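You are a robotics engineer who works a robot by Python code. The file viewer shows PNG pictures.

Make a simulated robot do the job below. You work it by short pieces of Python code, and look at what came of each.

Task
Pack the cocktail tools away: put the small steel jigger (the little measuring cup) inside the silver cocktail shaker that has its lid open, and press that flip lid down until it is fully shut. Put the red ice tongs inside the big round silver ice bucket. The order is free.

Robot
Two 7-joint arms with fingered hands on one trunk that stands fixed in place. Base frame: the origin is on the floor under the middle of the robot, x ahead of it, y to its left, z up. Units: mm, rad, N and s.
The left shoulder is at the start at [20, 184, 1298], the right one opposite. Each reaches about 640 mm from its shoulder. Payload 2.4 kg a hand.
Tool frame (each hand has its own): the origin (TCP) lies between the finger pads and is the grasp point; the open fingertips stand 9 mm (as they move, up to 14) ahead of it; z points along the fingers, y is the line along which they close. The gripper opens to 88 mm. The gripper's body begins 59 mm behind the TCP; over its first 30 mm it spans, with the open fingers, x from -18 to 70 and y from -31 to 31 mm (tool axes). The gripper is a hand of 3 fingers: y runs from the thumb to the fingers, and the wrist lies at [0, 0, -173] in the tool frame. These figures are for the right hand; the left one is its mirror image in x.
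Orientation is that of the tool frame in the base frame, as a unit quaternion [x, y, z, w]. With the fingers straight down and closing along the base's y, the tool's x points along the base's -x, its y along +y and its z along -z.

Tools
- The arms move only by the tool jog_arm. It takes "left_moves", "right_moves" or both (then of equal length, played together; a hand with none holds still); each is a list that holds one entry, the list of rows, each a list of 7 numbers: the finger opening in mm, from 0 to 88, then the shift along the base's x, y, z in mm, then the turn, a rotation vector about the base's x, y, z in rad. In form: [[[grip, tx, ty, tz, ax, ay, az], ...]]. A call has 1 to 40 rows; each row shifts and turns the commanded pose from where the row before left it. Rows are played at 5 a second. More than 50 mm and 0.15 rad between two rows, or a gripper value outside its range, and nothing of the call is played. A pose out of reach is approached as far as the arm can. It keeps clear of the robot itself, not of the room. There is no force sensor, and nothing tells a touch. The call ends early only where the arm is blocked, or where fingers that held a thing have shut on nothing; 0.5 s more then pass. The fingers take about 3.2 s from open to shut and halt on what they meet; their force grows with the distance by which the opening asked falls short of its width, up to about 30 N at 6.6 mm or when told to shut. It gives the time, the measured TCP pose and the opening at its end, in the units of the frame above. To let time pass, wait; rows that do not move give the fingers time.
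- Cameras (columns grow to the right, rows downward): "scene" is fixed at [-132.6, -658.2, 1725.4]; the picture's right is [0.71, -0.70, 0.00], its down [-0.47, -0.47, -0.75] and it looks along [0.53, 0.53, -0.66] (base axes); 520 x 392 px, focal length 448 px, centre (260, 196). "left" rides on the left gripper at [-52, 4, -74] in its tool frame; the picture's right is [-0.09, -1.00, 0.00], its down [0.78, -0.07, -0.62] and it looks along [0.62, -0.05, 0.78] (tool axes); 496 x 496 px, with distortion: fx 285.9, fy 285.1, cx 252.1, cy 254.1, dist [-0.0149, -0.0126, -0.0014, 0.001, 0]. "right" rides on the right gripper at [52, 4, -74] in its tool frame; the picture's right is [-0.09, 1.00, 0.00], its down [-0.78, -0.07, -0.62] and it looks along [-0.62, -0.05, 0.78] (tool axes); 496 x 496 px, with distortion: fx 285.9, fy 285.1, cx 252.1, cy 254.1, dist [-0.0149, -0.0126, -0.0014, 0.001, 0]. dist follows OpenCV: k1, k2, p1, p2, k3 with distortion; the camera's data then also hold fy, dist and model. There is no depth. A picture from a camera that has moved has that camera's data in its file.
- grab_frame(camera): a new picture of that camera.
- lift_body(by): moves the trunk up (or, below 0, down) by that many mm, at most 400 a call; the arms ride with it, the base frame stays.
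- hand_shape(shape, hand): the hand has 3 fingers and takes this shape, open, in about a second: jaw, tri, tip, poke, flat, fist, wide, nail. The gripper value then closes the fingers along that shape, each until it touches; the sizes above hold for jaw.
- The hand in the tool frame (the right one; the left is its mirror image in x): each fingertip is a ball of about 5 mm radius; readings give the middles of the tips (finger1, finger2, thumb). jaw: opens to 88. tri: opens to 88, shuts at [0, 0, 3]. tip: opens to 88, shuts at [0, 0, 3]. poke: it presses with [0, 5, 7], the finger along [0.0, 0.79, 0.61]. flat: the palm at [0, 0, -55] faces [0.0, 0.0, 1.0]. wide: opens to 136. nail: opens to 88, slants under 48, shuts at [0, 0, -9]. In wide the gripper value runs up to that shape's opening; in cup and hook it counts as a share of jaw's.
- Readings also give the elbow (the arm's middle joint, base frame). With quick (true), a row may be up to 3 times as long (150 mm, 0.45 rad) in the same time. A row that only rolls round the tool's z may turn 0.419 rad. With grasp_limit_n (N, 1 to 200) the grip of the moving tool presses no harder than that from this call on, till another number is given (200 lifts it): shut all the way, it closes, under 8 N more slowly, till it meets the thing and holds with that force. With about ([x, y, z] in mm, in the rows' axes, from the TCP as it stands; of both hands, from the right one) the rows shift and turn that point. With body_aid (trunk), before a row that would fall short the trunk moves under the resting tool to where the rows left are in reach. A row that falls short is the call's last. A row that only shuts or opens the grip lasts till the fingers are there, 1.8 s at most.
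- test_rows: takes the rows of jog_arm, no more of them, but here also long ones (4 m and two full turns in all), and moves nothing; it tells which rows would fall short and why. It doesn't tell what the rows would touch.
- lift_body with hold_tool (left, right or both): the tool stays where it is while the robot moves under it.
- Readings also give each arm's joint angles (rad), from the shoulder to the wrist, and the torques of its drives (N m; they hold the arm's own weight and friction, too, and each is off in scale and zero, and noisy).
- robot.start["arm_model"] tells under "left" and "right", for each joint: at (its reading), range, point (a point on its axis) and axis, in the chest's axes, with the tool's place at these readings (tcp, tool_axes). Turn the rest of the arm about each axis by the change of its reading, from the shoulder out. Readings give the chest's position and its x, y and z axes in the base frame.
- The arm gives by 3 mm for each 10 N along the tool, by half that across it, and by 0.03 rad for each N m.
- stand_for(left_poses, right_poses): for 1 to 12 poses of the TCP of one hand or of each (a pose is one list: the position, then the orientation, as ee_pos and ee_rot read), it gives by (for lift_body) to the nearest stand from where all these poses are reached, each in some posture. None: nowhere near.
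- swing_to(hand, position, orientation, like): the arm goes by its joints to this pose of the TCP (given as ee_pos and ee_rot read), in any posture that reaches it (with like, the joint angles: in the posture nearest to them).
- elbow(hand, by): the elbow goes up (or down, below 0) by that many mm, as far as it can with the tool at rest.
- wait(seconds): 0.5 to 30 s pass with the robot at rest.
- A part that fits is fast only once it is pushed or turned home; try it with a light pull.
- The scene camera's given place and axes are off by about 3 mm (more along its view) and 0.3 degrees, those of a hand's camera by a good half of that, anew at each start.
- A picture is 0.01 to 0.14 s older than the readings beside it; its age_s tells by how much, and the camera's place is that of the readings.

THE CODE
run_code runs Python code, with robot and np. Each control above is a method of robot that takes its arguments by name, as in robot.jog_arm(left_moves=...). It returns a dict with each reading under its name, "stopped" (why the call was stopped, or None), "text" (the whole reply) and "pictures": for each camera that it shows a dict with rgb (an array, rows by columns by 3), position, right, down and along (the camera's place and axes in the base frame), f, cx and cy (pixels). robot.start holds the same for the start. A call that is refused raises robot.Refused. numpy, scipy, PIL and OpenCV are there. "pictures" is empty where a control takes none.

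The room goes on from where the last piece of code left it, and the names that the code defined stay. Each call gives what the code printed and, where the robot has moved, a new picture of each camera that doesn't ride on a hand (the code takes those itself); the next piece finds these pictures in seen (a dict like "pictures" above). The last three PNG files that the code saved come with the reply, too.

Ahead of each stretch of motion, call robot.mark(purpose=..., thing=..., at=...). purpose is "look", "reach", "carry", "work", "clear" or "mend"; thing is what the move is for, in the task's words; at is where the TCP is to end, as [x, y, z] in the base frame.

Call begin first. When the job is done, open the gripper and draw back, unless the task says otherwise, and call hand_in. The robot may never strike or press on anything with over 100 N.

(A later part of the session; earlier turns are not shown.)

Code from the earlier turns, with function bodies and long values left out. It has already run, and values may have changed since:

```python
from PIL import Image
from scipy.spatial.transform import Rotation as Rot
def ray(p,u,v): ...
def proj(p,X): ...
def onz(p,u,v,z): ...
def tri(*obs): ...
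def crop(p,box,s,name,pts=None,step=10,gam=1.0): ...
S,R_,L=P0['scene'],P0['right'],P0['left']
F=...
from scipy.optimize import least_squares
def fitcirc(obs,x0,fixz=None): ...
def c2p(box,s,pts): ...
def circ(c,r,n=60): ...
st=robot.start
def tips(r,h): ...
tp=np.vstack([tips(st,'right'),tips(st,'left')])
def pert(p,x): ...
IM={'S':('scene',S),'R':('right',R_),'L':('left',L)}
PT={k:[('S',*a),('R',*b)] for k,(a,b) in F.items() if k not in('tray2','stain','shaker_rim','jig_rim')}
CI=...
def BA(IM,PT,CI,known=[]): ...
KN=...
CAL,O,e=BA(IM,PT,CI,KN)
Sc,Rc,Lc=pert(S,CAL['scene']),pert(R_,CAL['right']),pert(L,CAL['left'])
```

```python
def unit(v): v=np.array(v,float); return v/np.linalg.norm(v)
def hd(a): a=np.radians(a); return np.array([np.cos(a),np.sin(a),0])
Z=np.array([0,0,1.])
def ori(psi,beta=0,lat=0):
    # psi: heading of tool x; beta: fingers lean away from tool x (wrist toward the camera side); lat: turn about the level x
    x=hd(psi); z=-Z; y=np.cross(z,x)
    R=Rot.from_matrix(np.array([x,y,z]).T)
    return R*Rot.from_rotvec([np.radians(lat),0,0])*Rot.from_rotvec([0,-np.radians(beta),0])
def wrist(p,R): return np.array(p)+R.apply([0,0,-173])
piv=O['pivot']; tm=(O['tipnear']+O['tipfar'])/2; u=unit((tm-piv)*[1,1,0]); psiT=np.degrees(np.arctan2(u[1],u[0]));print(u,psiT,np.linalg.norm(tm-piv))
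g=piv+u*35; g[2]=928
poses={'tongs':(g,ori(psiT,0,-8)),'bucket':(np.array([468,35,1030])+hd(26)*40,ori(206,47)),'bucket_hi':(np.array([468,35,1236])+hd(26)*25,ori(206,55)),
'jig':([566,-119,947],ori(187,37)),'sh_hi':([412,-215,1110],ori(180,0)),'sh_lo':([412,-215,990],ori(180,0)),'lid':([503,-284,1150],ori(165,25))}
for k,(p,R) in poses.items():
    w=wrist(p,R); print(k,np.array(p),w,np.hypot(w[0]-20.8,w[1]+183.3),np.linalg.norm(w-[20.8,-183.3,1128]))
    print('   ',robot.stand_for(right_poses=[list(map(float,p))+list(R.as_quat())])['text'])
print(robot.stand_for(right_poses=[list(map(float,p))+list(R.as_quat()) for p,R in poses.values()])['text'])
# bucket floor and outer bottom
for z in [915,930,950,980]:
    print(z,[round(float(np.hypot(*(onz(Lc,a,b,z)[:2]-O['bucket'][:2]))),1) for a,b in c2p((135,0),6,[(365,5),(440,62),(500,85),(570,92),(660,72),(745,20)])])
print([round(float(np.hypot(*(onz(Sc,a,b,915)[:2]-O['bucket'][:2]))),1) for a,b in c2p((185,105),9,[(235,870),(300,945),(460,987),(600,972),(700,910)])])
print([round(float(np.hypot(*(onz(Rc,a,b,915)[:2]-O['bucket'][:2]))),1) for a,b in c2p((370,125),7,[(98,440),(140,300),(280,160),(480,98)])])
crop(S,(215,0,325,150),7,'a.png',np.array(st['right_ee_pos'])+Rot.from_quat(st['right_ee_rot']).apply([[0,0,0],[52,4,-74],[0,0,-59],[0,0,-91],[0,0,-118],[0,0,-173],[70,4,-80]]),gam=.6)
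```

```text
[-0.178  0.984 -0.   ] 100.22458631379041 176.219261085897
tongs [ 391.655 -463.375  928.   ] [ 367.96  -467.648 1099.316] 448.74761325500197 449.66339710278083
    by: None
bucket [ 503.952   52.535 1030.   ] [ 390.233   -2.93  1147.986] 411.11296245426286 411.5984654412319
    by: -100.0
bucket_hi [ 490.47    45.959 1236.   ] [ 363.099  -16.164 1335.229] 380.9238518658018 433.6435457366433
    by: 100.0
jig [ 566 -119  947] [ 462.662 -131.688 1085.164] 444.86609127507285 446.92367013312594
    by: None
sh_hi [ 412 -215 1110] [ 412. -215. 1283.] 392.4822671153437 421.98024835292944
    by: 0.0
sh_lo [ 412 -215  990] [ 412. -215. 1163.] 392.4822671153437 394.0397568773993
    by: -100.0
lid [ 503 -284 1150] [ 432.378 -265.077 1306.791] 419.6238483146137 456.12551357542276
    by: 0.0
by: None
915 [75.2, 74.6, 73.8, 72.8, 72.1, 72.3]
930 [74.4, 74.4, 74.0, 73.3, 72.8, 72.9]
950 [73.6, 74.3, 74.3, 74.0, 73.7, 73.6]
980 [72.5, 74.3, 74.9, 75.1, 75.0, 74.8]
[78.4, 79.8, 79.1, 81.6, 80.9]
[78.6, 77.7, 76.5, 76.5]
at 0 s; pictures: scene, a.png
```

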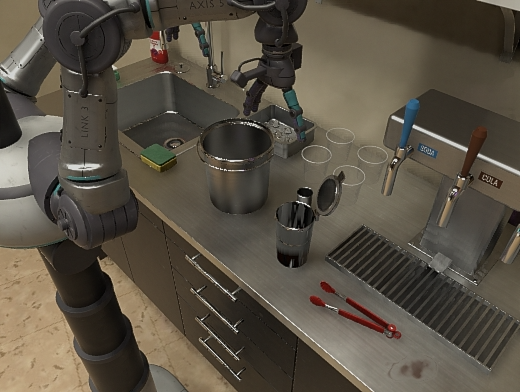

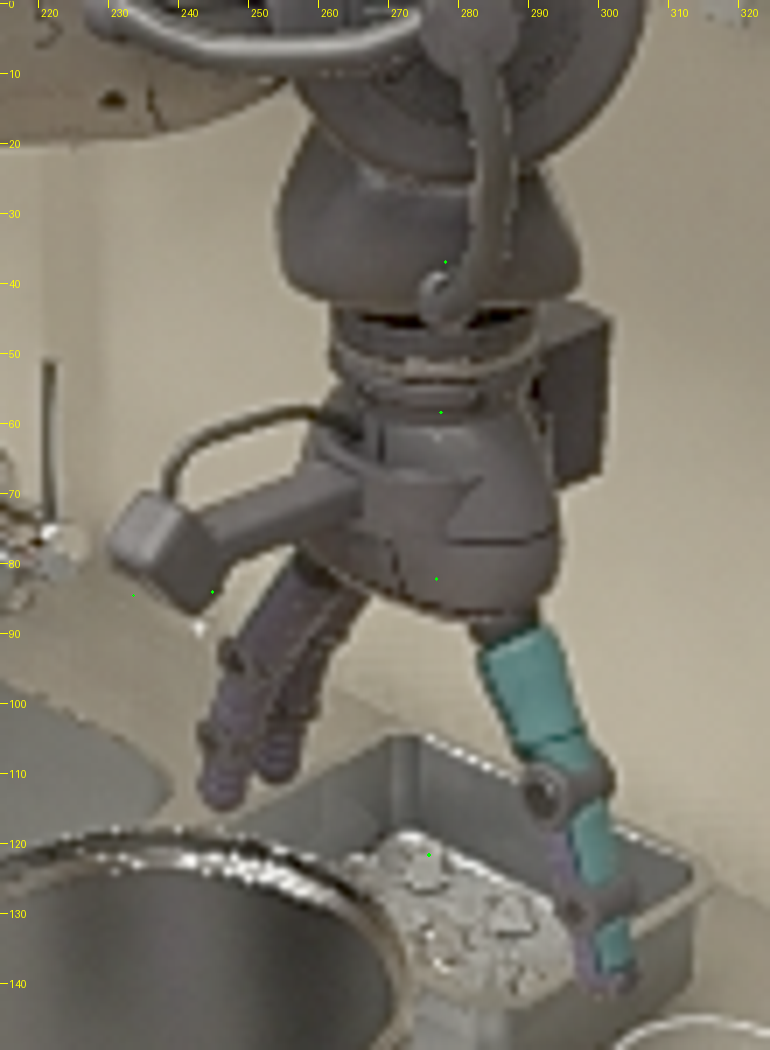

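```python
def pose(r,h='right'): return np.array(r[h+'_ee_pos'],float),Rot.from_quat(r[h+'_ee_rot'])
def row(g,p0,R0,p1,R1): return [float(g)]+list(map(float,np.array(p1)-p0))+list(map(float,(R1*R0.inv()).as_rotvec()))
p0,R0=pose(st)
def tst(seq,dz=0,p0=p0,R0=R0):
    rows=[];p,R=p0,R0
    for q,Q in seq:
        q=np.array(q,float)+[0,0,dz]; rows.append(row(60,p,R,q,Q));p,R=q,Q
    r=robot.test_rows(right_moves=[rows]); return r['text']
for lat in [-5,-8,-12,-16]:
    R=ori(psiT,0,lat);w=wrist(g,R)
    print(lat,np.linalg.norm(w-[20.8,-183.3,1118]),tst([(g+[0,0,60],R),(g,R)],180))
for b in [33,37,41,45]:
    R=ori(187,b);q=np.array([566,-119,947]);w=wrist(q,R)
    print(b,np.linalg.norm(w-[20.8,-183.3,1118]),tst([(q+[-40,0,60],R),(q,R)],180))
```

```text
-5 454.98105559064004 every row is in reach
right fingertips at the last pose, as now bent (base frame): [[439.0, -447.0, 1109.0], [442.0, -463.0, 1109.0], [343.0, -473.0, 1102.0]]
-8 449.13639154699877 every row is in reach
right fingertips at the last pose, as now bent (base frame): [[439.0, -447.0, 1112.0], [442.0, -463.0, 1112.0], [343.0, -472.0, 1099.0]]
-12 441.6135442256669 every row is in reach
right fingertips at the last pose, as now bent (base frame): [[438.0, -447.0, 1115.0], [441.0, -463.0, 1115.0], [344.0, -472.0, 1096.0]]
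-16 434.4482856949647 every row is in reach
right fingertips at the last pose, as now bent (base frame): [[438.0, -447.0, 1119.0], [441.0, -463.0, 1119.0], [345.0, -472.0, 1092.0]]
33 455.49488736850526 every row is in reach
right fingertips at the last pose, as now bent (base frame): [[556.0, -71.0, 1120.0], [569.0, -70.0, 1129.0], [574.0, -169.0, 1125.0]]
37 446.0762779951729 every row is in reach
right fingertips at the last pose, as now bent (base frame): [[556.0, -71.0, 1120.0], [569.0, -70.0, 1130.0], [574.0, -169.0, 1125.0]]
41 437.35525630312554 every row is in reach
right fingertips at the last pose, as now bent (base frame): [[557.0, -71.0, 1120.0], [569.0, -70.0, 1130.0], [574.0, -169.0, 1126.0]]
45 429.41803744560553 every row is in reach
right fingertips at the last pose, as now bent (base frame): [[557.0, -71.0, 1119.0], [569.0, -70.0, 1131.0], [574.0, -169.0, 1126.0]]
at 0 s; pictures: scene
```

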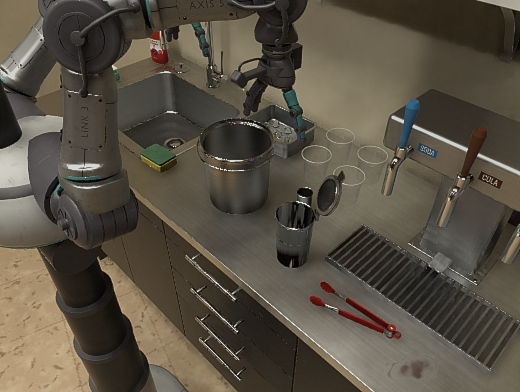

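```python
from scipy.interpolate import PchipInterpolator, CubicSpline
from scipy.spatial.transform import RotationSpline
def plan(p,R,g0,wps,v=32,w=.11,nmin=3):
    ps=[np.array(p,float)]+[np.array(a[0],float) for a in wps]; Rs=[R]+[a[1] for a in wps]; gs=[g0]+[a[2] for a in wps]
    d=[max(np.linalg.norm(ps[i+1]-ps[i])/v,(Rs[i+1]*Rs[i].inv()).magnitude()/w,abs(gs[i+1]-gs[i])/5.5,.2) for i in range(len(wps))]
    s=np.concatenate([[0],np.cumsum(d)])
    fp=PchipInterpolator(s,np.array(ps)); fg=PchipInterpolator(s,gs)
    fr=PchipInterpolator(s,np.array([(Q*R.inv()).as_rotvec() for Q in Rs]))
    ss=np.linspace(0,s[-1],400); PP=fp(ss); RR=Rot.from_rotvec(fr(ss))
    c=np.concatenate([[0],np.cumsum(np.maximum.reduce([np.linalg.norm(np.diff(PP,axis=0),axis=1)/v,(RR[1:]*RR[:-1].inv()).magnitude()/w,np.abs(np.diff(fg(ss)))/5.5])+1e-9)])
    n=max(nmin,int(np.ceil(c[-1]+2)))
    sp=np.minimum(1,np.minimum(np.arange(1,n+1),np.arange(n,0,-1))/3.); t=np.interp(np.cumsum(sp)/sp.sum()*c[-1],c,ss)
    rows=[];path=[];a,A=ps[0],R
    for x in t:
        b,B=fp(x),Rot.from_rotvec(fr(x))*R; rows.append(row(np.clip(fg(x),0,88),a,A,b,B)); path.append((b,B)); a,A=b,B
    return rows,path
def show(r,h='right'):
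    print('t',r['t'],'stopped',r['stopped'],'pos',r[h+'_ee_pos'],'w',r[h+'_width'],'chest z',r['chest position'][2])
    print(' q',r[h+'_joint angles'],'tau',r[h+'_joint torques'],'elbow',r[h+'_elbow'],'tips',r[h+'_fingertips'])
def snap(c,name=None):
    p=robot.grab_frame(camera=c)['pictures'][c]
    if name: im=Image.fromarray(p['rgb']); im.resize((im.width*2,im.height*2),Image.LANCZOS).save(name)
    return p
robot.mark(purpose="reach",thing="red ice tongs",at=[392,-463,928])
r=robot.lift_body(by=-180); show(r); show(r,'left')
R1=snap('right','a.png');L1=snap('left','b.png');S1=snap('scene')
```

```text
t 2.7 stopped None pos [252.6, -300.0, 1215.0] w 87.8 chest z 1117.6
 q [2.96, -0.166, -0.742, 1.485, 0.246, -1.63, -2.279] tau [3.06, -1.08, -0.37, -1.99, 0.06, 0.05, 0.02] elbow [82.9, -161.5, 1347.5] tips [[7.9, 49.0, 3.9], [-8.3, 48.5, 4.1], [-0.2, -49.7, 2.7]]
t 2.7 stopped None pos [326.6, -7.9, 1217.0] w 87.9 chest z 1117.6
 q [2.358, -0.129, 1.405, 0.66, 2.286, 2.012, -0.682] tau [6.05, 2.98, 1.18, -0.93, 0.08, -0.05, 0.0] elbow [188.4, 129.8, 1279.3] tips [[-8.3, 49.7, 3.0], [7.3, 49.2, 3.6], [0.5, -49.6, 3.4]]
at 3 s; pictures: scene, a.png, b.png
```

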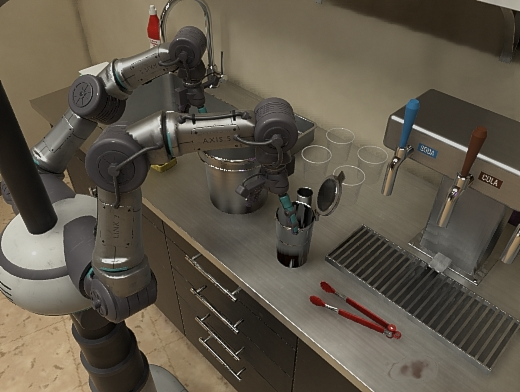

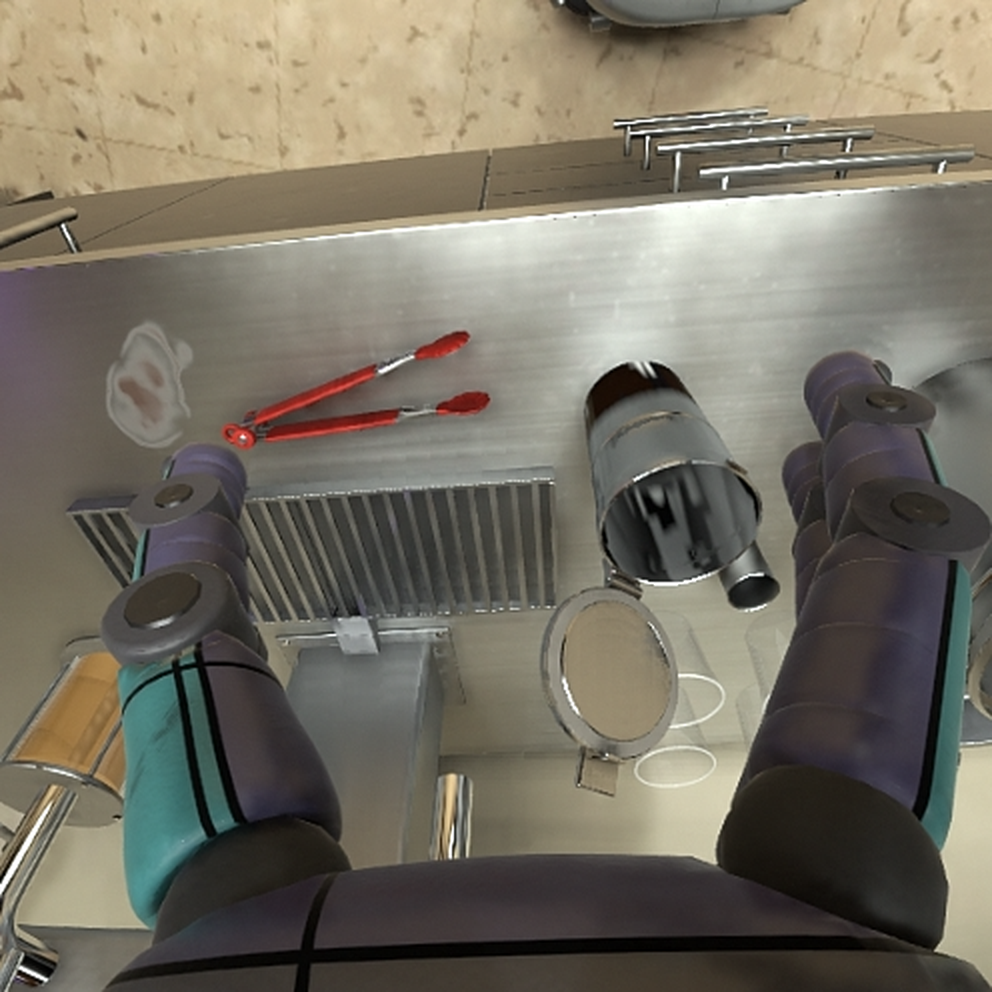

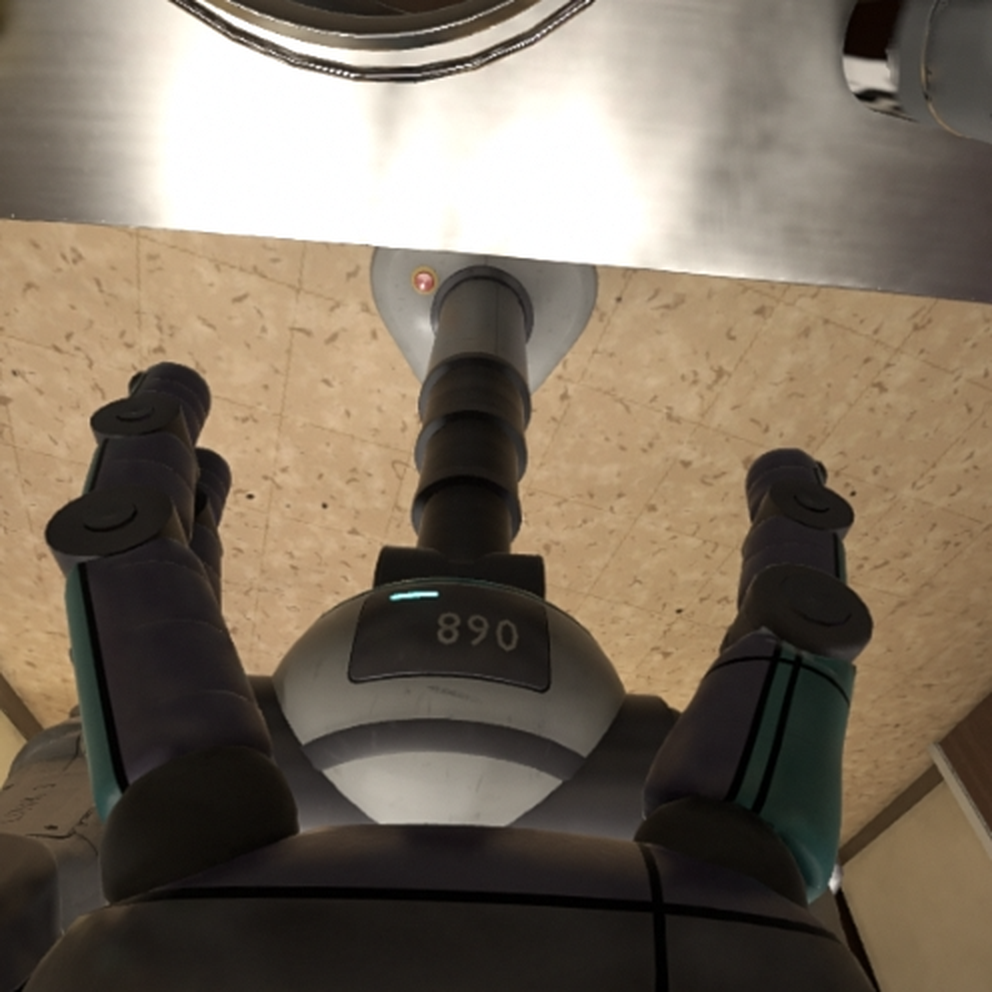

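```python
R1c=pert(R1,CAL['right'])
allp=np.vstack([v[None] for v in O.values() if len(v)==3]+[circ(v,v[3],36) for v in O.values() if len(v)==4])
crop(R1c,(260,170,400,310),7,'a.png',allp)
crop(R1c,(255,270,375,405),7,'b.png',allp)
crop(R1c,(105,155,255,235),7,'c.png',allp)
```

```text
at 3 s; pictures: a.png, b.png, c.png
```

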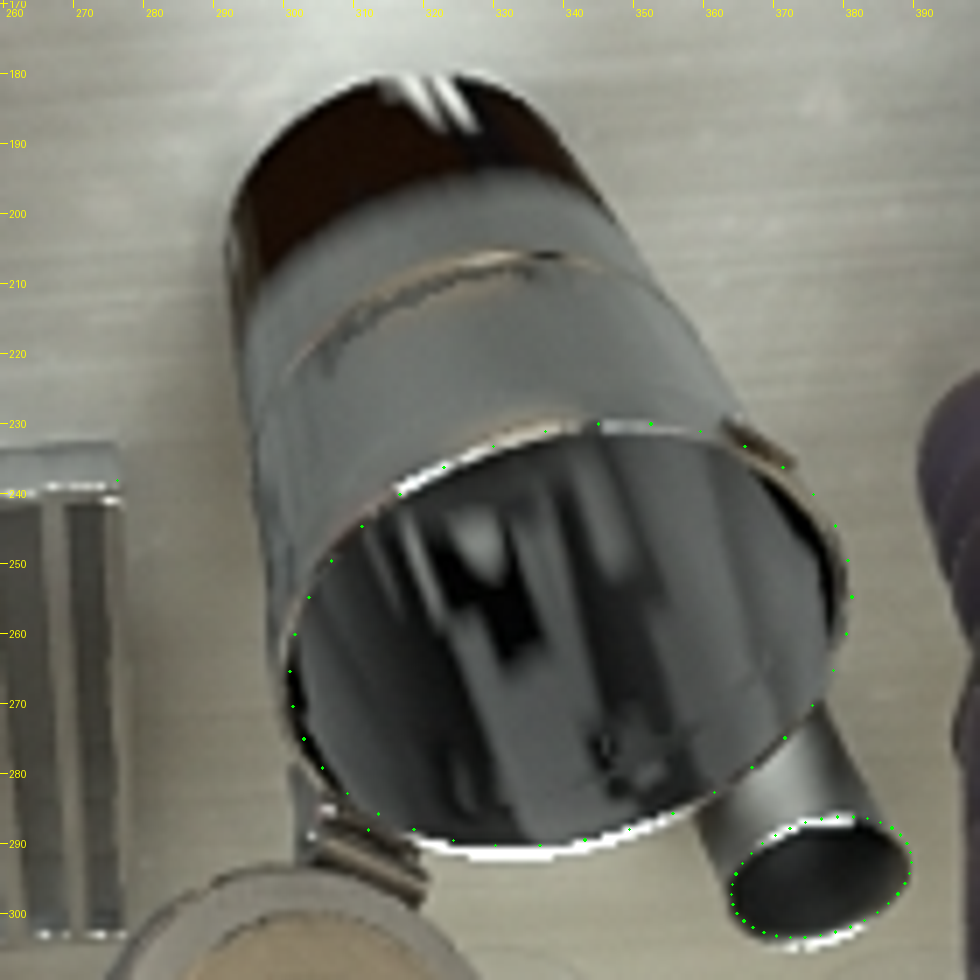

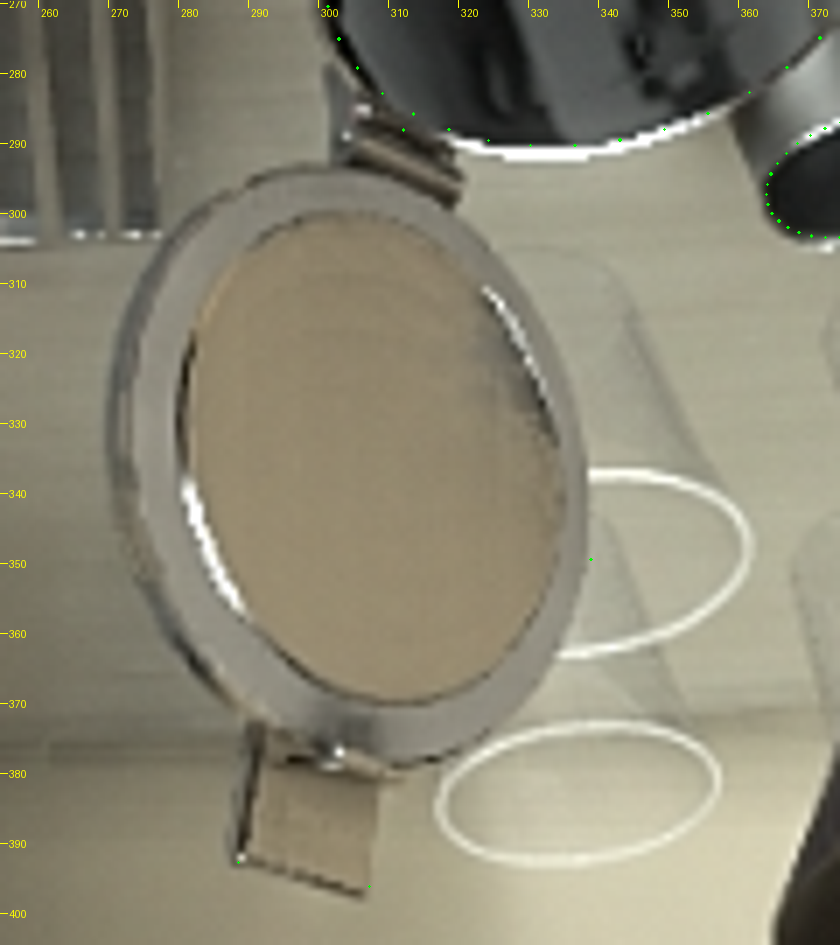

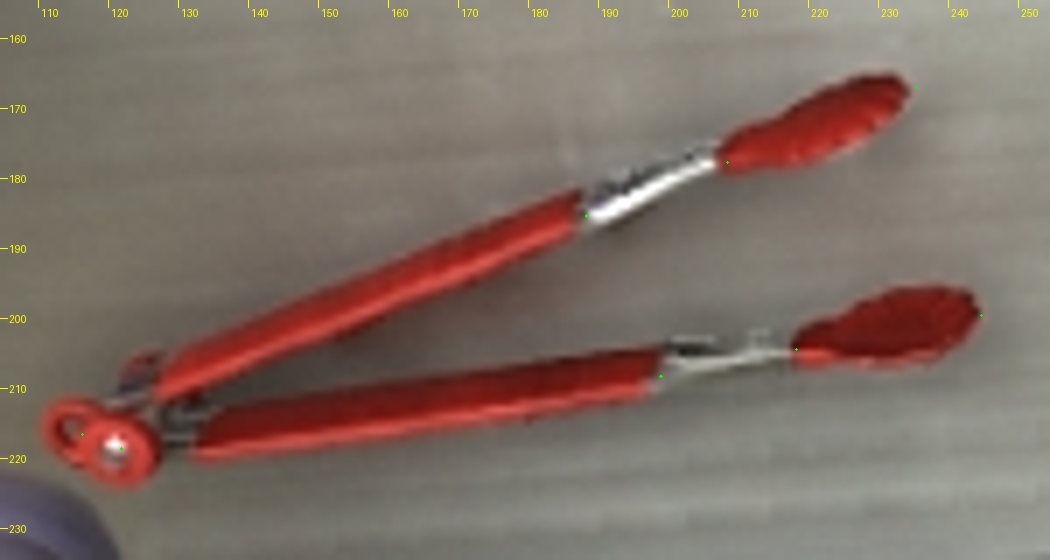

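```python
cp,cR=pose(r); cg=88
RT=ori(psiT,0,-7)
gT=piv+u*36; gT[2]=928
pre=gT+RT.apply([0,0,-50])
rows,path=plan(cp,cR,cg,[(pre,RT,46)])
lp,lR=pose(r,'left')
n=len(rows); sp=np.minimum(1,np.minimum(np.arange(1,n+1),np.arange(n,0,-1))/3.); sp/=sp.sum()
lrows=[[88.]+list(map(float,(np.array([285,180,1217])-lp)*s))+[0.,0.,0.] for s in sp]
t=robot.test_rows(right_moves=[rows],left_moves=[lrows])['text'];print(n,t)
if t.startswith('every row'):
    robot.mark(purpose="reach",thing="red ice tongs",at=list(map(float,gT)))
    r=robot.jog_arm(right_moves=[rows],left_moves=[lrows]); show(r); show(r,'left')
    cp,cR=path[-1];cg=46
    print(cp,(pose(r)[1]*cR.inv()).as_rotvec())
    R2=snap('right');R2c=pert(R2,CAL['right']);crop(R2c,(0,0,496,496),2,'a.png',allp,step=20)
```

```text
15 every row is in reach
left fingertips at the last pose, as now bent (base frame): [[292.0, 228.0, 1214.0], [276.0, 228.0, 1214.0], [284.0, 129.0, 1214.0]]
right fingertips at the last pose, as now bent (base frame): [[432.0, -447.0, 979.0], [435.0, -462.0, 979.0], [337.0, -472.0, 967.0]]
t 6.3 stopped None pos [383.6, -464.0, 975.8] w 46.2 chest z 1117.2
 q [1.986, 0.438, -0.815, 0.77, 0.716, -1.253, -1.122] tau [6.61, -1.46, -1.06, -2.0, -0.02, -0.02, 0.04] elbow [218.2, -304.8, 1186.0] tips [[8.2, 27.8, 4.8], [-8.2, 27.5, 4.3], [0.5, -28.9, 2.1]]
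t 6.3 stopped None pos [281.8, 179.3, 1216.8] w 87.9 chest z 1117.2
 q [2.588, 0.654, 1.234, 1.463, 2.332, 1.967, -0.744] tau [4.83, -3.22, 2.0, -1.49, 0.1, 0.0, -0.02] elbow [132.0, 312.6, 1286.8] tips [[-8.3, 49.7, 3.0], [7.3, 49.2, 3.6], [0.5, -49.6, 3.4]]
[ 385.481 -463.472  977.627] [-0.001  0.001  0.   ]
at 6 s; pictures: scene, a.png
```

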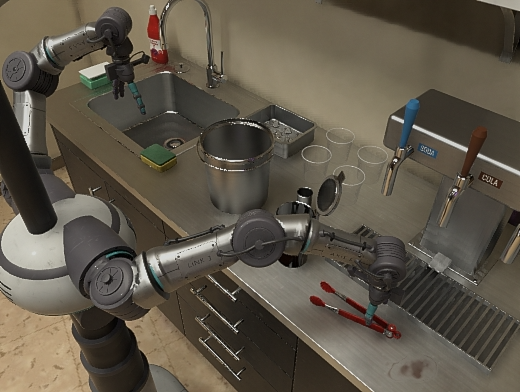

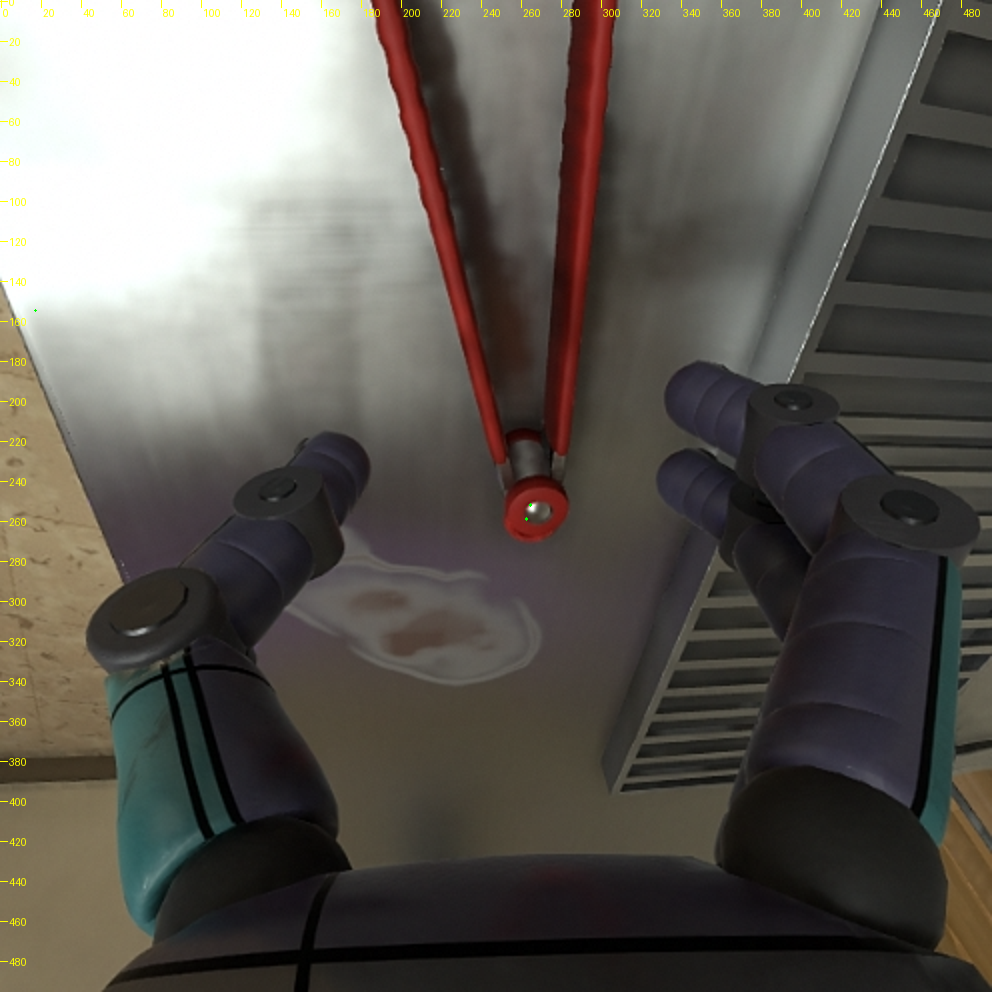

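```python
IM['R1']=('right',R1);IM['R2']=('right',R2)
PT['pivot']+=[('R1',120.9,218.7),('R2',268.6,255)]
PT['ring']+=[('R1',115,215.9)]
PT['tipnear']+=[('R1',234.2,167.5)];PT['tipfar']+=[('R1',244.3,199)]
PT['head_near']+=[('R1',207,177)];PT['head_far']+=[('R1',217.7,204)]
PT['sl_near']+=[('R1',187.7,184.3)];PT['sl_far']+=[('R1',198.6,207)]
PT['tab1']+=[('R1',306.7,397.4)];PT['tab2']+=[('R1',287.8,392.5)]
PT['soda_spout']+=[('R1',228,388)]
PT['hinge']+=[('R1',312.5,293.3)]
CI['shaker'][0].append(('R1',c2p((260,170),7,[(288,660),(320,565),(400,490),(500,441),(620,426),(720,438),(800,488),(842,580),(815,705),(740,780),(640,834),(510,855),(400,838),(320,770)])))
CI['jig'][0].append(('R1',c2p((260,170),7,[(728,895),(760,850),(830,820),(890,828),(912,865),(880,918),(805,947),(750,935)])))
CAL,O,e=BA(IM,PT,CI,KN);print(CAL,e)
for k,v in O.items():print(k,v)
Sc,Rc,Lc,R1c,R2c=pert(S,CAL['scene']),pert(R_,CAL['right']),pert(L,CAL['left']),pert(R1,CAL['right']),pert(R2,CAL['right'])
print(fitcirc([(Sc,c2p((260,160),9,[(156,890),(200,940),(290,970),(370,957),(418,915)])),(Rc,c2p((255,130),7,[(192,200),(215,135),(270,88),(340,76),(400,95)])),(R1c,c2p((260,170),7,[(230,215),(270,140),(350,86),(430,72),(500,87)])),(Lc,c2p((360,0),8,[(110,15),(70,130),(60,240),(85,320)]))],[407,-217,925,35]))
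def toolcam(p,r):
    P_,Q=pose(r); q=dict(p); q['position']=Q.inv().apply(p['position']-P_)
    for k in('right','down','along'): q[k]=Q.inv().apply(np.array(p[k]))
    return q
TC=toolcam(R2c,r);print(TC['position'])
def onx(p,u,v,x): o,d=ray(p,u,v); return o+d*(x-o[0])/d[0]
print('f knuckle',onx(TC,455,253,17),onx(TC,489,262,16),onx(TC,396,200,15),'thumb',onx(TC,67,305,10),onx(TC,43,320,9),onx(TC,139,244,8))
for a,b in [(196,0),(222,120),(249,228),(297,0),(289,120),(280,226)]: print(onz(R2c,a,b,931))
pv=O['pivot']
crop(R2c,(220,180,320,290),8,'a.png',np.vstack([circ(pv,8,24),circ([pv[0],pv[1],914],8,24)]))
```

```text
{'scene': array([  0.766,   1.201, -12.204,  -0.001,   0.001,  -0.005]), 'right': array([-0.385,  1.024,  3.461, -0.   , -0.   , -0.003]), 'left': array([ 2.993,  0.175,  0.133, -0.001,  0.   ,  0.005])} 0.7362748853371828
pivot [ 399.092 -499.875  939.321]
ring [ 400.157 -513.343  928.273]
tipnear [ 344.169 -331.477  922.729]
tipfar [ 389.647 -322.989  926.783]
sl_near [ 360.973 -396.758  928.381]
sl_far [ 397.883 -389.606  925.852]
head_near [ 352.665 -368.265  928.31 ]
head_far [ 393.807 -361.165  927.684]
hinge [ 446.791 -247.403 1058.007]
tab1 [ 495.095 -265.989 1154.32 ]
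tab2 [ 481.477 -284.679 1155.257]
tray [ 462.729 -281.058  923.115]
cup [ 669.184 -179.273  992.989]
soda_top [ 554.638 -353.198 1329.48 ]
soda_base [ 554.732 -353.641 1227.121]
soda_spout [ 533.827 -353.288 1122.101]
lab1 [ 588.843 -409.485 1231.62 ]
lab2 [ 589.431 -409.461 1213.324]
lab3 [ 587.885 -369.873 1214.684]
lab4 [ 586.861 -370.307 1233.166]
shaker [ 411.925 -217.768 1049.561   43.246]
jig [ 562.976 -122.142  963.904   20.859]
bucket [ 467.602   32.858 1097.679   87.179]
(array([ 412.948, -218.052,  913.995,   37.542]), np.float64(0.6028903083708003))
[ 50.041   4.025 -72.455]
f knuckle [ 17.     36.257 -33.989] [ 16.     41.424 -35.742] [ 15.     35.522 -10.784] thumb [ 10.    -36.658 -34.634] [  9.    -40.755 -37.421] [  8.    -29.608 -12.067]
[ 365.559 -407.192  931.   ]
[ 374.782 -441.488  931.   ]
[ 389.452 -489.69   931.   ]
[ 397.068 -403.971  931.   ]
[ 400.686 -439.707  931.   ]
[ 404.737 -488.208  931.   ]
at 6 s; pictures: a.png
```

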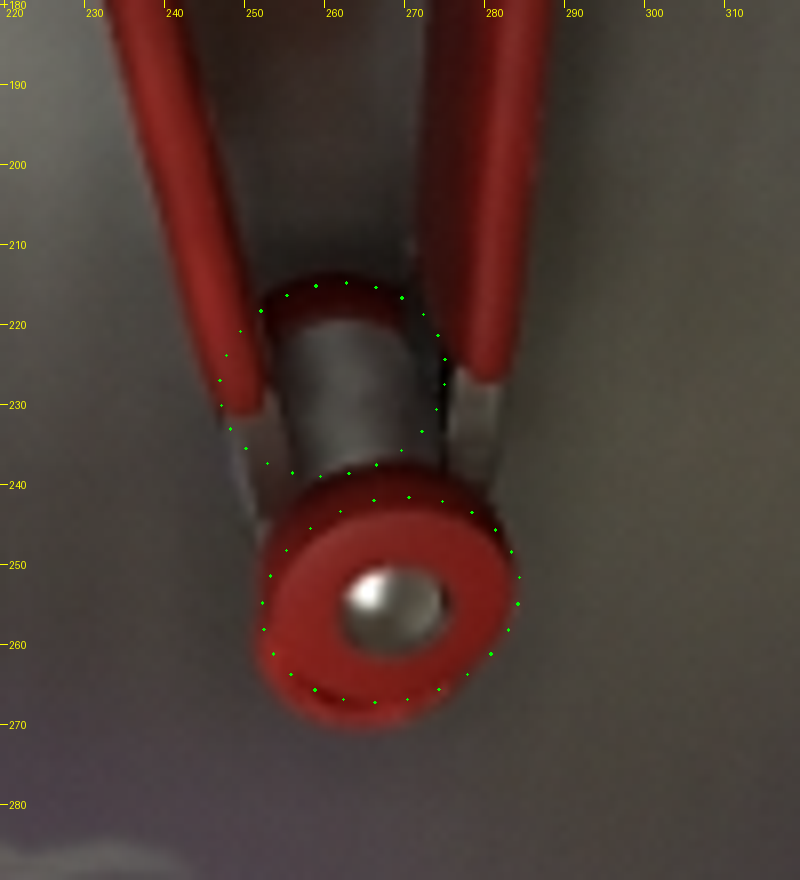

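```python
def go(wps,v=32,w=.11,nmin=3,extra=[],test=True,**kw):
    global cp,cR,cg,r
    rows,path=plan(cp,cR,cg,wps,v,w,nmin); rows=rows+[[float(x),0,0,0,0,0,0] for x in extra]
    if test:
        t=robot.test_rows(right_moves=[rows])['text']
        if not t.startswith('every row'): print('NOT PLAYED',len(rows),t); return False
    r=robot.jog_arm(right_moves=[rows],**kw); cp,cR=path[-1]; cg=rows[-1][0]; show(r)
    print(' n',len(rows),'err',pose(r)[0]-cp,(pose(r)[1]*cR.inv()).as_rotvec()); return r['stopped'] is None
cp=pose(r)[0]
gT=np.array([392.3,-464.4,930])
robot.mark(purpose="reach",thing="red ice tongs",at=list(map(float,gT)))
go([(gT,RT,40)],v=16,extra=[0,0],grasp_limit_n=20)
R3=snap('right','a.png');S3=snap('scene');crop(S3,(295,260,415,350),8,'b.png')
```

```text
t 9.6 stopped None pos [394.0, -464.2, 930.4] w 16.1 chest z 1117.2
 q [1.819, 0.485, -0.733, 0.642, 0.744, -1.204, -1.084] tau [7.25, -0.9, -0.87, -2.18, 0.05, -0.08, -0.03] elbow [223.4, -312.0, 1147.8] tips [[7.9, 9.6, 1.8], [-7.9, 9.1, 1.8], [-0.3, -12.8, 1.0]]
 n 7 err [1.7 0.2 0.4] [0.    0.003 0.   ]
at 10 s; pictures: scene, a.png, b.png
```

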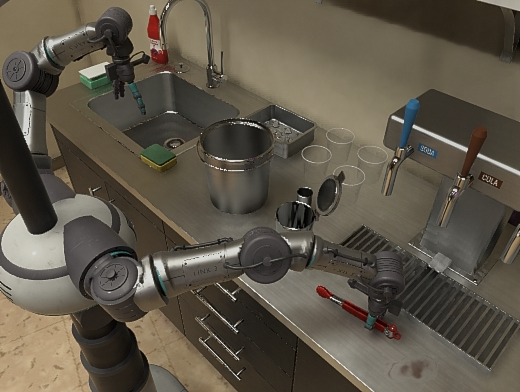

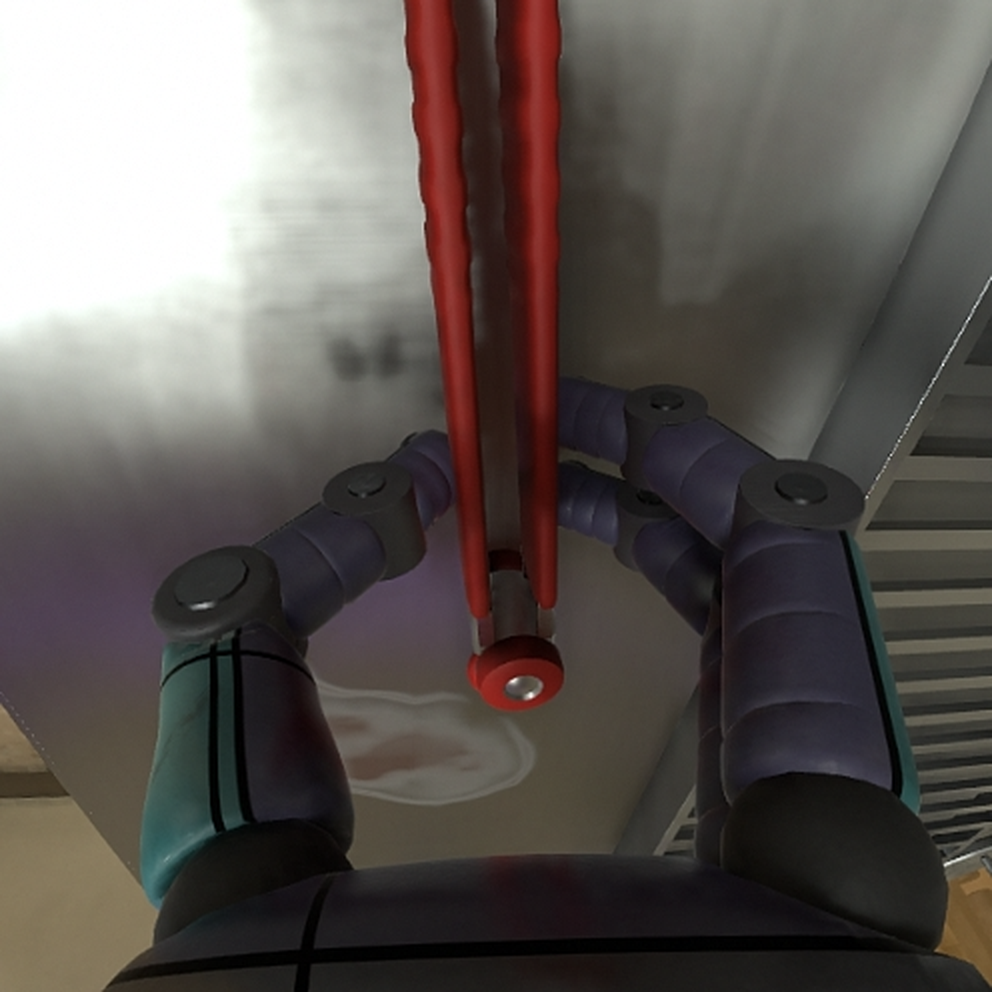

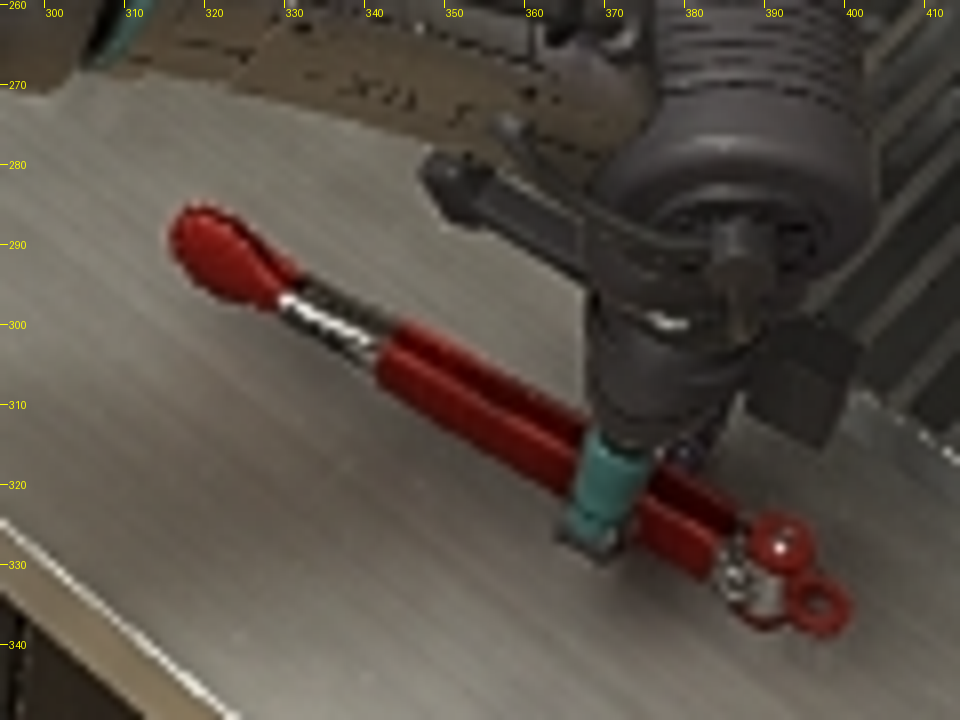

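```python
cp=cp+[1.9,.5,1.8]
B=O['bucket'][:3].copy()
robot.mark(purpose="carry",thing="red ice tongs",at=[497,47,1032])
go([([388,-463,955],RT,0),([372,-452,995],ori(psiT+8,4,-5),0)],v=20)
R4=snap('right','a.png');S4=snap('scene');crop(S4,(270,230,420,350),7,'b.png')
print('knuckles',onx(TC,401,244,17),onx(TC,432,252,16),'thumb',onx(TC,105,290,10),onx(TC,76,302,9))
```

```text
t 11.2 stopped None pos [372.0, -449.8, 994.2] w 15.1 chest z 1117.3
 q [2.112, 0.3, -0.874, 1.042, 0.709, -1.145, -1.316] tau [6.84, -2.12, -1.28, -2.37, 0.01, -0.09, 0.03] elbow [217.2, -273.0, 1214.7] tips [[6.9, 8.3, 3.1], [-8.2, 8.2, 1.7], [0.1, -11.5, 0.6]]
 n 6 err [ 0.   2.2 -0.8] [ 0.002 -0.002 -0.001]
knuckles [ 17.     28.414 -30.509] [ 16.     33.509 -32.145] thumb [ 10.    -30.225 -30.886] [  9.    -36.073 -32.963]
at 11 s; pictures: scene, a.png, b.png
```

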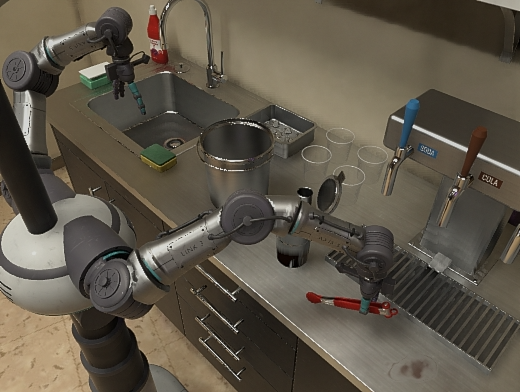

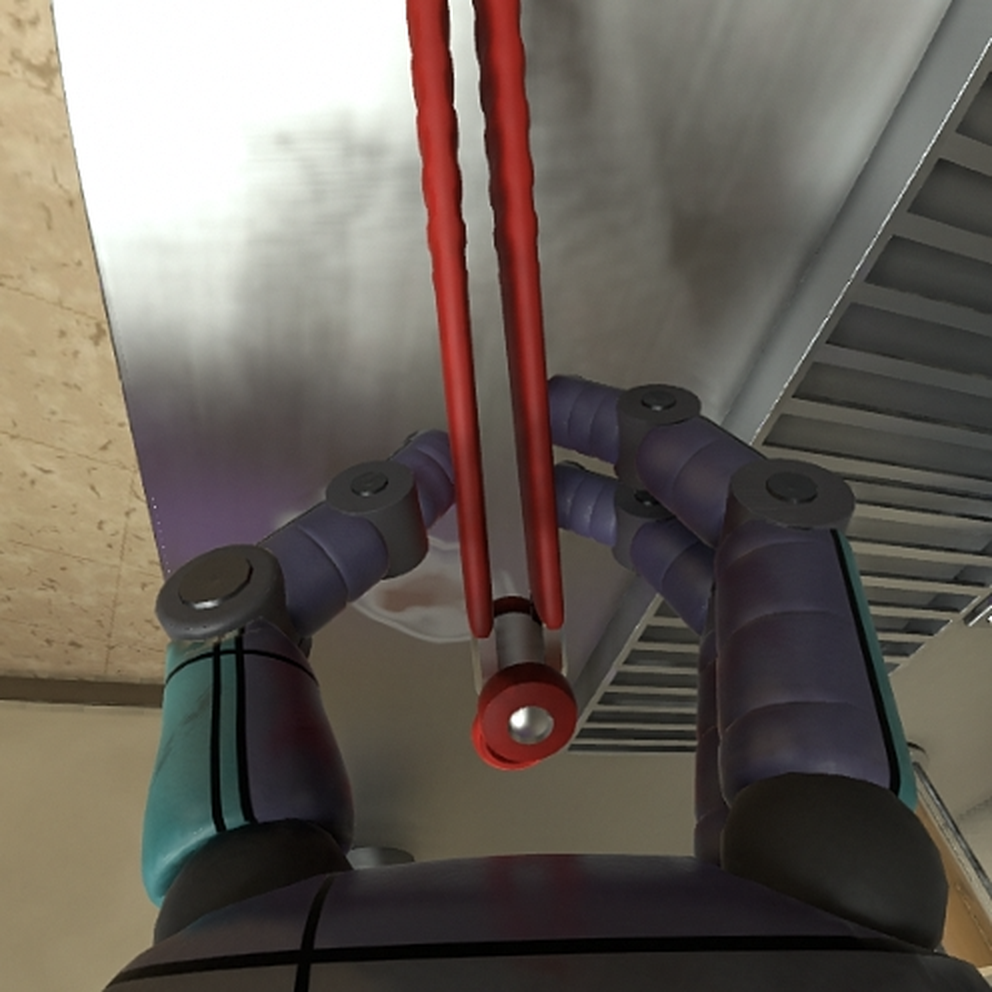

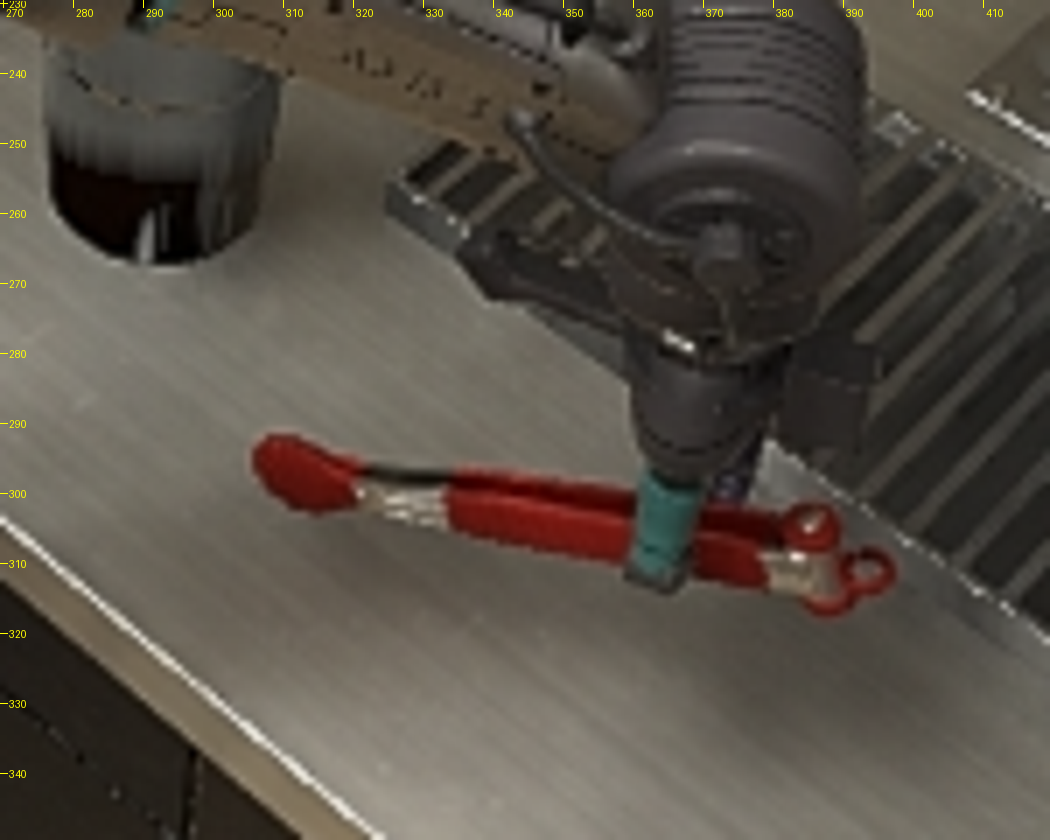

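```python
def ony(p,u,v,y): o,d=ray(p,u,v); return o+d*(y-o[1])/d[1]
St=toolcam(pert(S4,CAL['scene']),r)
print('pivot',tri((St,385.8,304.3),(TC,265.5,360.5)))
for y in [0,-5,-10,-15]: print(y,ony(St,305.5,295,y),ony(St,393.5,311,-y/5))
import time
time.sleep(1)
R5=snap('right'); print(np.abs(R5['rgb'].astype(int)-R4['rgb'])[330:390,230:295].mean())
crop(R5,(220,300,320,400),4,'a.png');crop(R4,(220,300,320,400),4,'b.png')
```

```text
pivot (array([-33.784,   0.746, -21.73 ]), [0.6, 0.6])
0 [132.556   0.     49.956] [-49.603  -0.     -8.92 ]
-5 [130.162  -5.     41.399] [-49.5    1.    -7.33]
-10 [127.768 -10.     32.842] [-49.396   2.     -5.74 ]
-15 [125.374 -15.     24.285] [-49.293   3.     -4.15 ]
4.909230769230769
at 11 s; pictures: a.png, b.png
```

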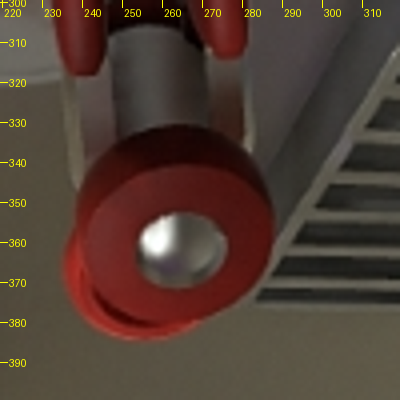

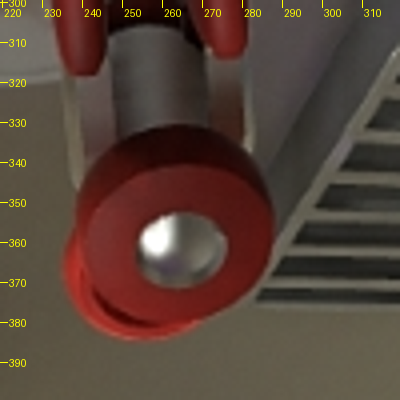

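```python
wps=[([358,-400,1100],ori(140,24),0),([380,-245,1225],ori(178,43),0),([445,-70,1256],ori(197,50),0),([478,38,1245],ori(206,51),0)]
rows,path=plan(cp,cR,cg,wps,30,.11)
for p,Q in path: print(p.round(),(p+Q.apply([130,-5,41])).round(),wrist(p,Q).round(),round(np.linalg.norm(wrist(p,Q)-[20.8,-183.3,1118])))
go(wps,30,.11)
R6=snap('right','a.png');S6=snap('scene');crop(S6,(170,20,320,180),6,'b.png')
```

```text
[ 371. -451. 1000.] [ 327. -333.  947.] [ 352. -441. 1172.] 423
[ 368. -449. 1011.] [ 318. -336.  953.] [ 348. -432. 1182.] 416
[ 364. -443. 1027.] [ 307. -339.  961.] [ 340. -418. 1197.] 404
[ 362. -435. 1044.] [ 297. -340.  971.] [ 332. -402. 1211.] 392
[ 360. -426. 1061.] [ 288. -341.  982.] [ 323. -386. 1226.] 380
[ 359. -414. 1079.] [ 282. -340.  994.] [ 314. -371. 1240.] 369
[ 358. -402. 1097.] [ 277. -339. 1008.] [ 305. -357. 1256.] 360
[ 359. -387. 1117.] [ 275. -335. 1023.] [ 297. -343. 1272.] 354
[ 360. -370. 1136.] [ 276. -328. 1037.] [ 288. -328. 1288.] 348
[ 362. -351. 1155.] [ 279. -319. 1052.] [ 280. -313. 1302.] 343
[ 365. -330. 1174.] [ 284. -307. 1067.] [ 273. -298. 1316.] 340
[ 369. -307. 1192.] [ 291. -293. 1080.] [ 267. -282. 1329.] 339
[ 373. -283. 1207.] [ 300. -277. 1092.] [ 263. -266. 1340.] 339
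[ 377. -258. 1220.] [ 308. -258. 1103.] [ 262. -250. 1349.] 340
[ 383. -231. 1229.] [ 318. -236. 1110.] [ 264. -231. 1354.] 342
[ 392. -204. 1236.] [ 329. -213. 1115.] [ 269. -212. 1358.] 347
[ 402. -178. 1243.] [ 342. -190. 1120.] [ 277. -193. 1362.] 354
[ 412. -152. 1248.] [ 356. -166. 1125.] [ 287. -173. 1365.] 363
[ 424. -126. 1252.] [ 370. -141. 1128.] [ 297. -153. 1367.] 373
[ 434.  -99. 1255.] [ 384. -117. 1130.] [ 308. -132. 1368.] 384
[ 444.  -72. 1256.] [ 396.  -92. 1130.] [ 318. -110. 1367.] 394
[ 453.  -44. 1255.] [ 407.  -66. 1129.] [ 327.  -88. 1366.] 405
[ 462.  -17. 1253.] [ 417.  -40. 1127.] [ 337.  -66. 1363.] 417
[ 470.   11. 1250.] [ 427.  -14. 1123.] [ 347.  -44. 1359.] 429
[ 475.   29. 1247.] [ 432.    3. 1120.] [ 354.  -29. 1356.] 437
[ 478.   38. 1245.] [ 435.   12. 1118.] [ 357.  -21. 1354.] 442
t 19.0 stopped None pos [478.6, 39.4, 1242.6] w 13.8 chest z 1116.0
 q [2.297, -0.005, 1.279, 0.819, -1.178, -1.044, -1.152] tau [6.91, 1.56, 1.82, -1.65, -0.13, 0.31, 0.0] elbow [200.3, -160.7, 1269.4] tips [[7.7, 7.8, 1.9], [-8.2, 6.6, 2.2], [0.1, -13.2, 2.9]]
 n 26 err [ 0.6  1.4 -2.4] [ 0.     0.004 -0.006]
at 19 s; pictures: scene, a.png, b.png
```

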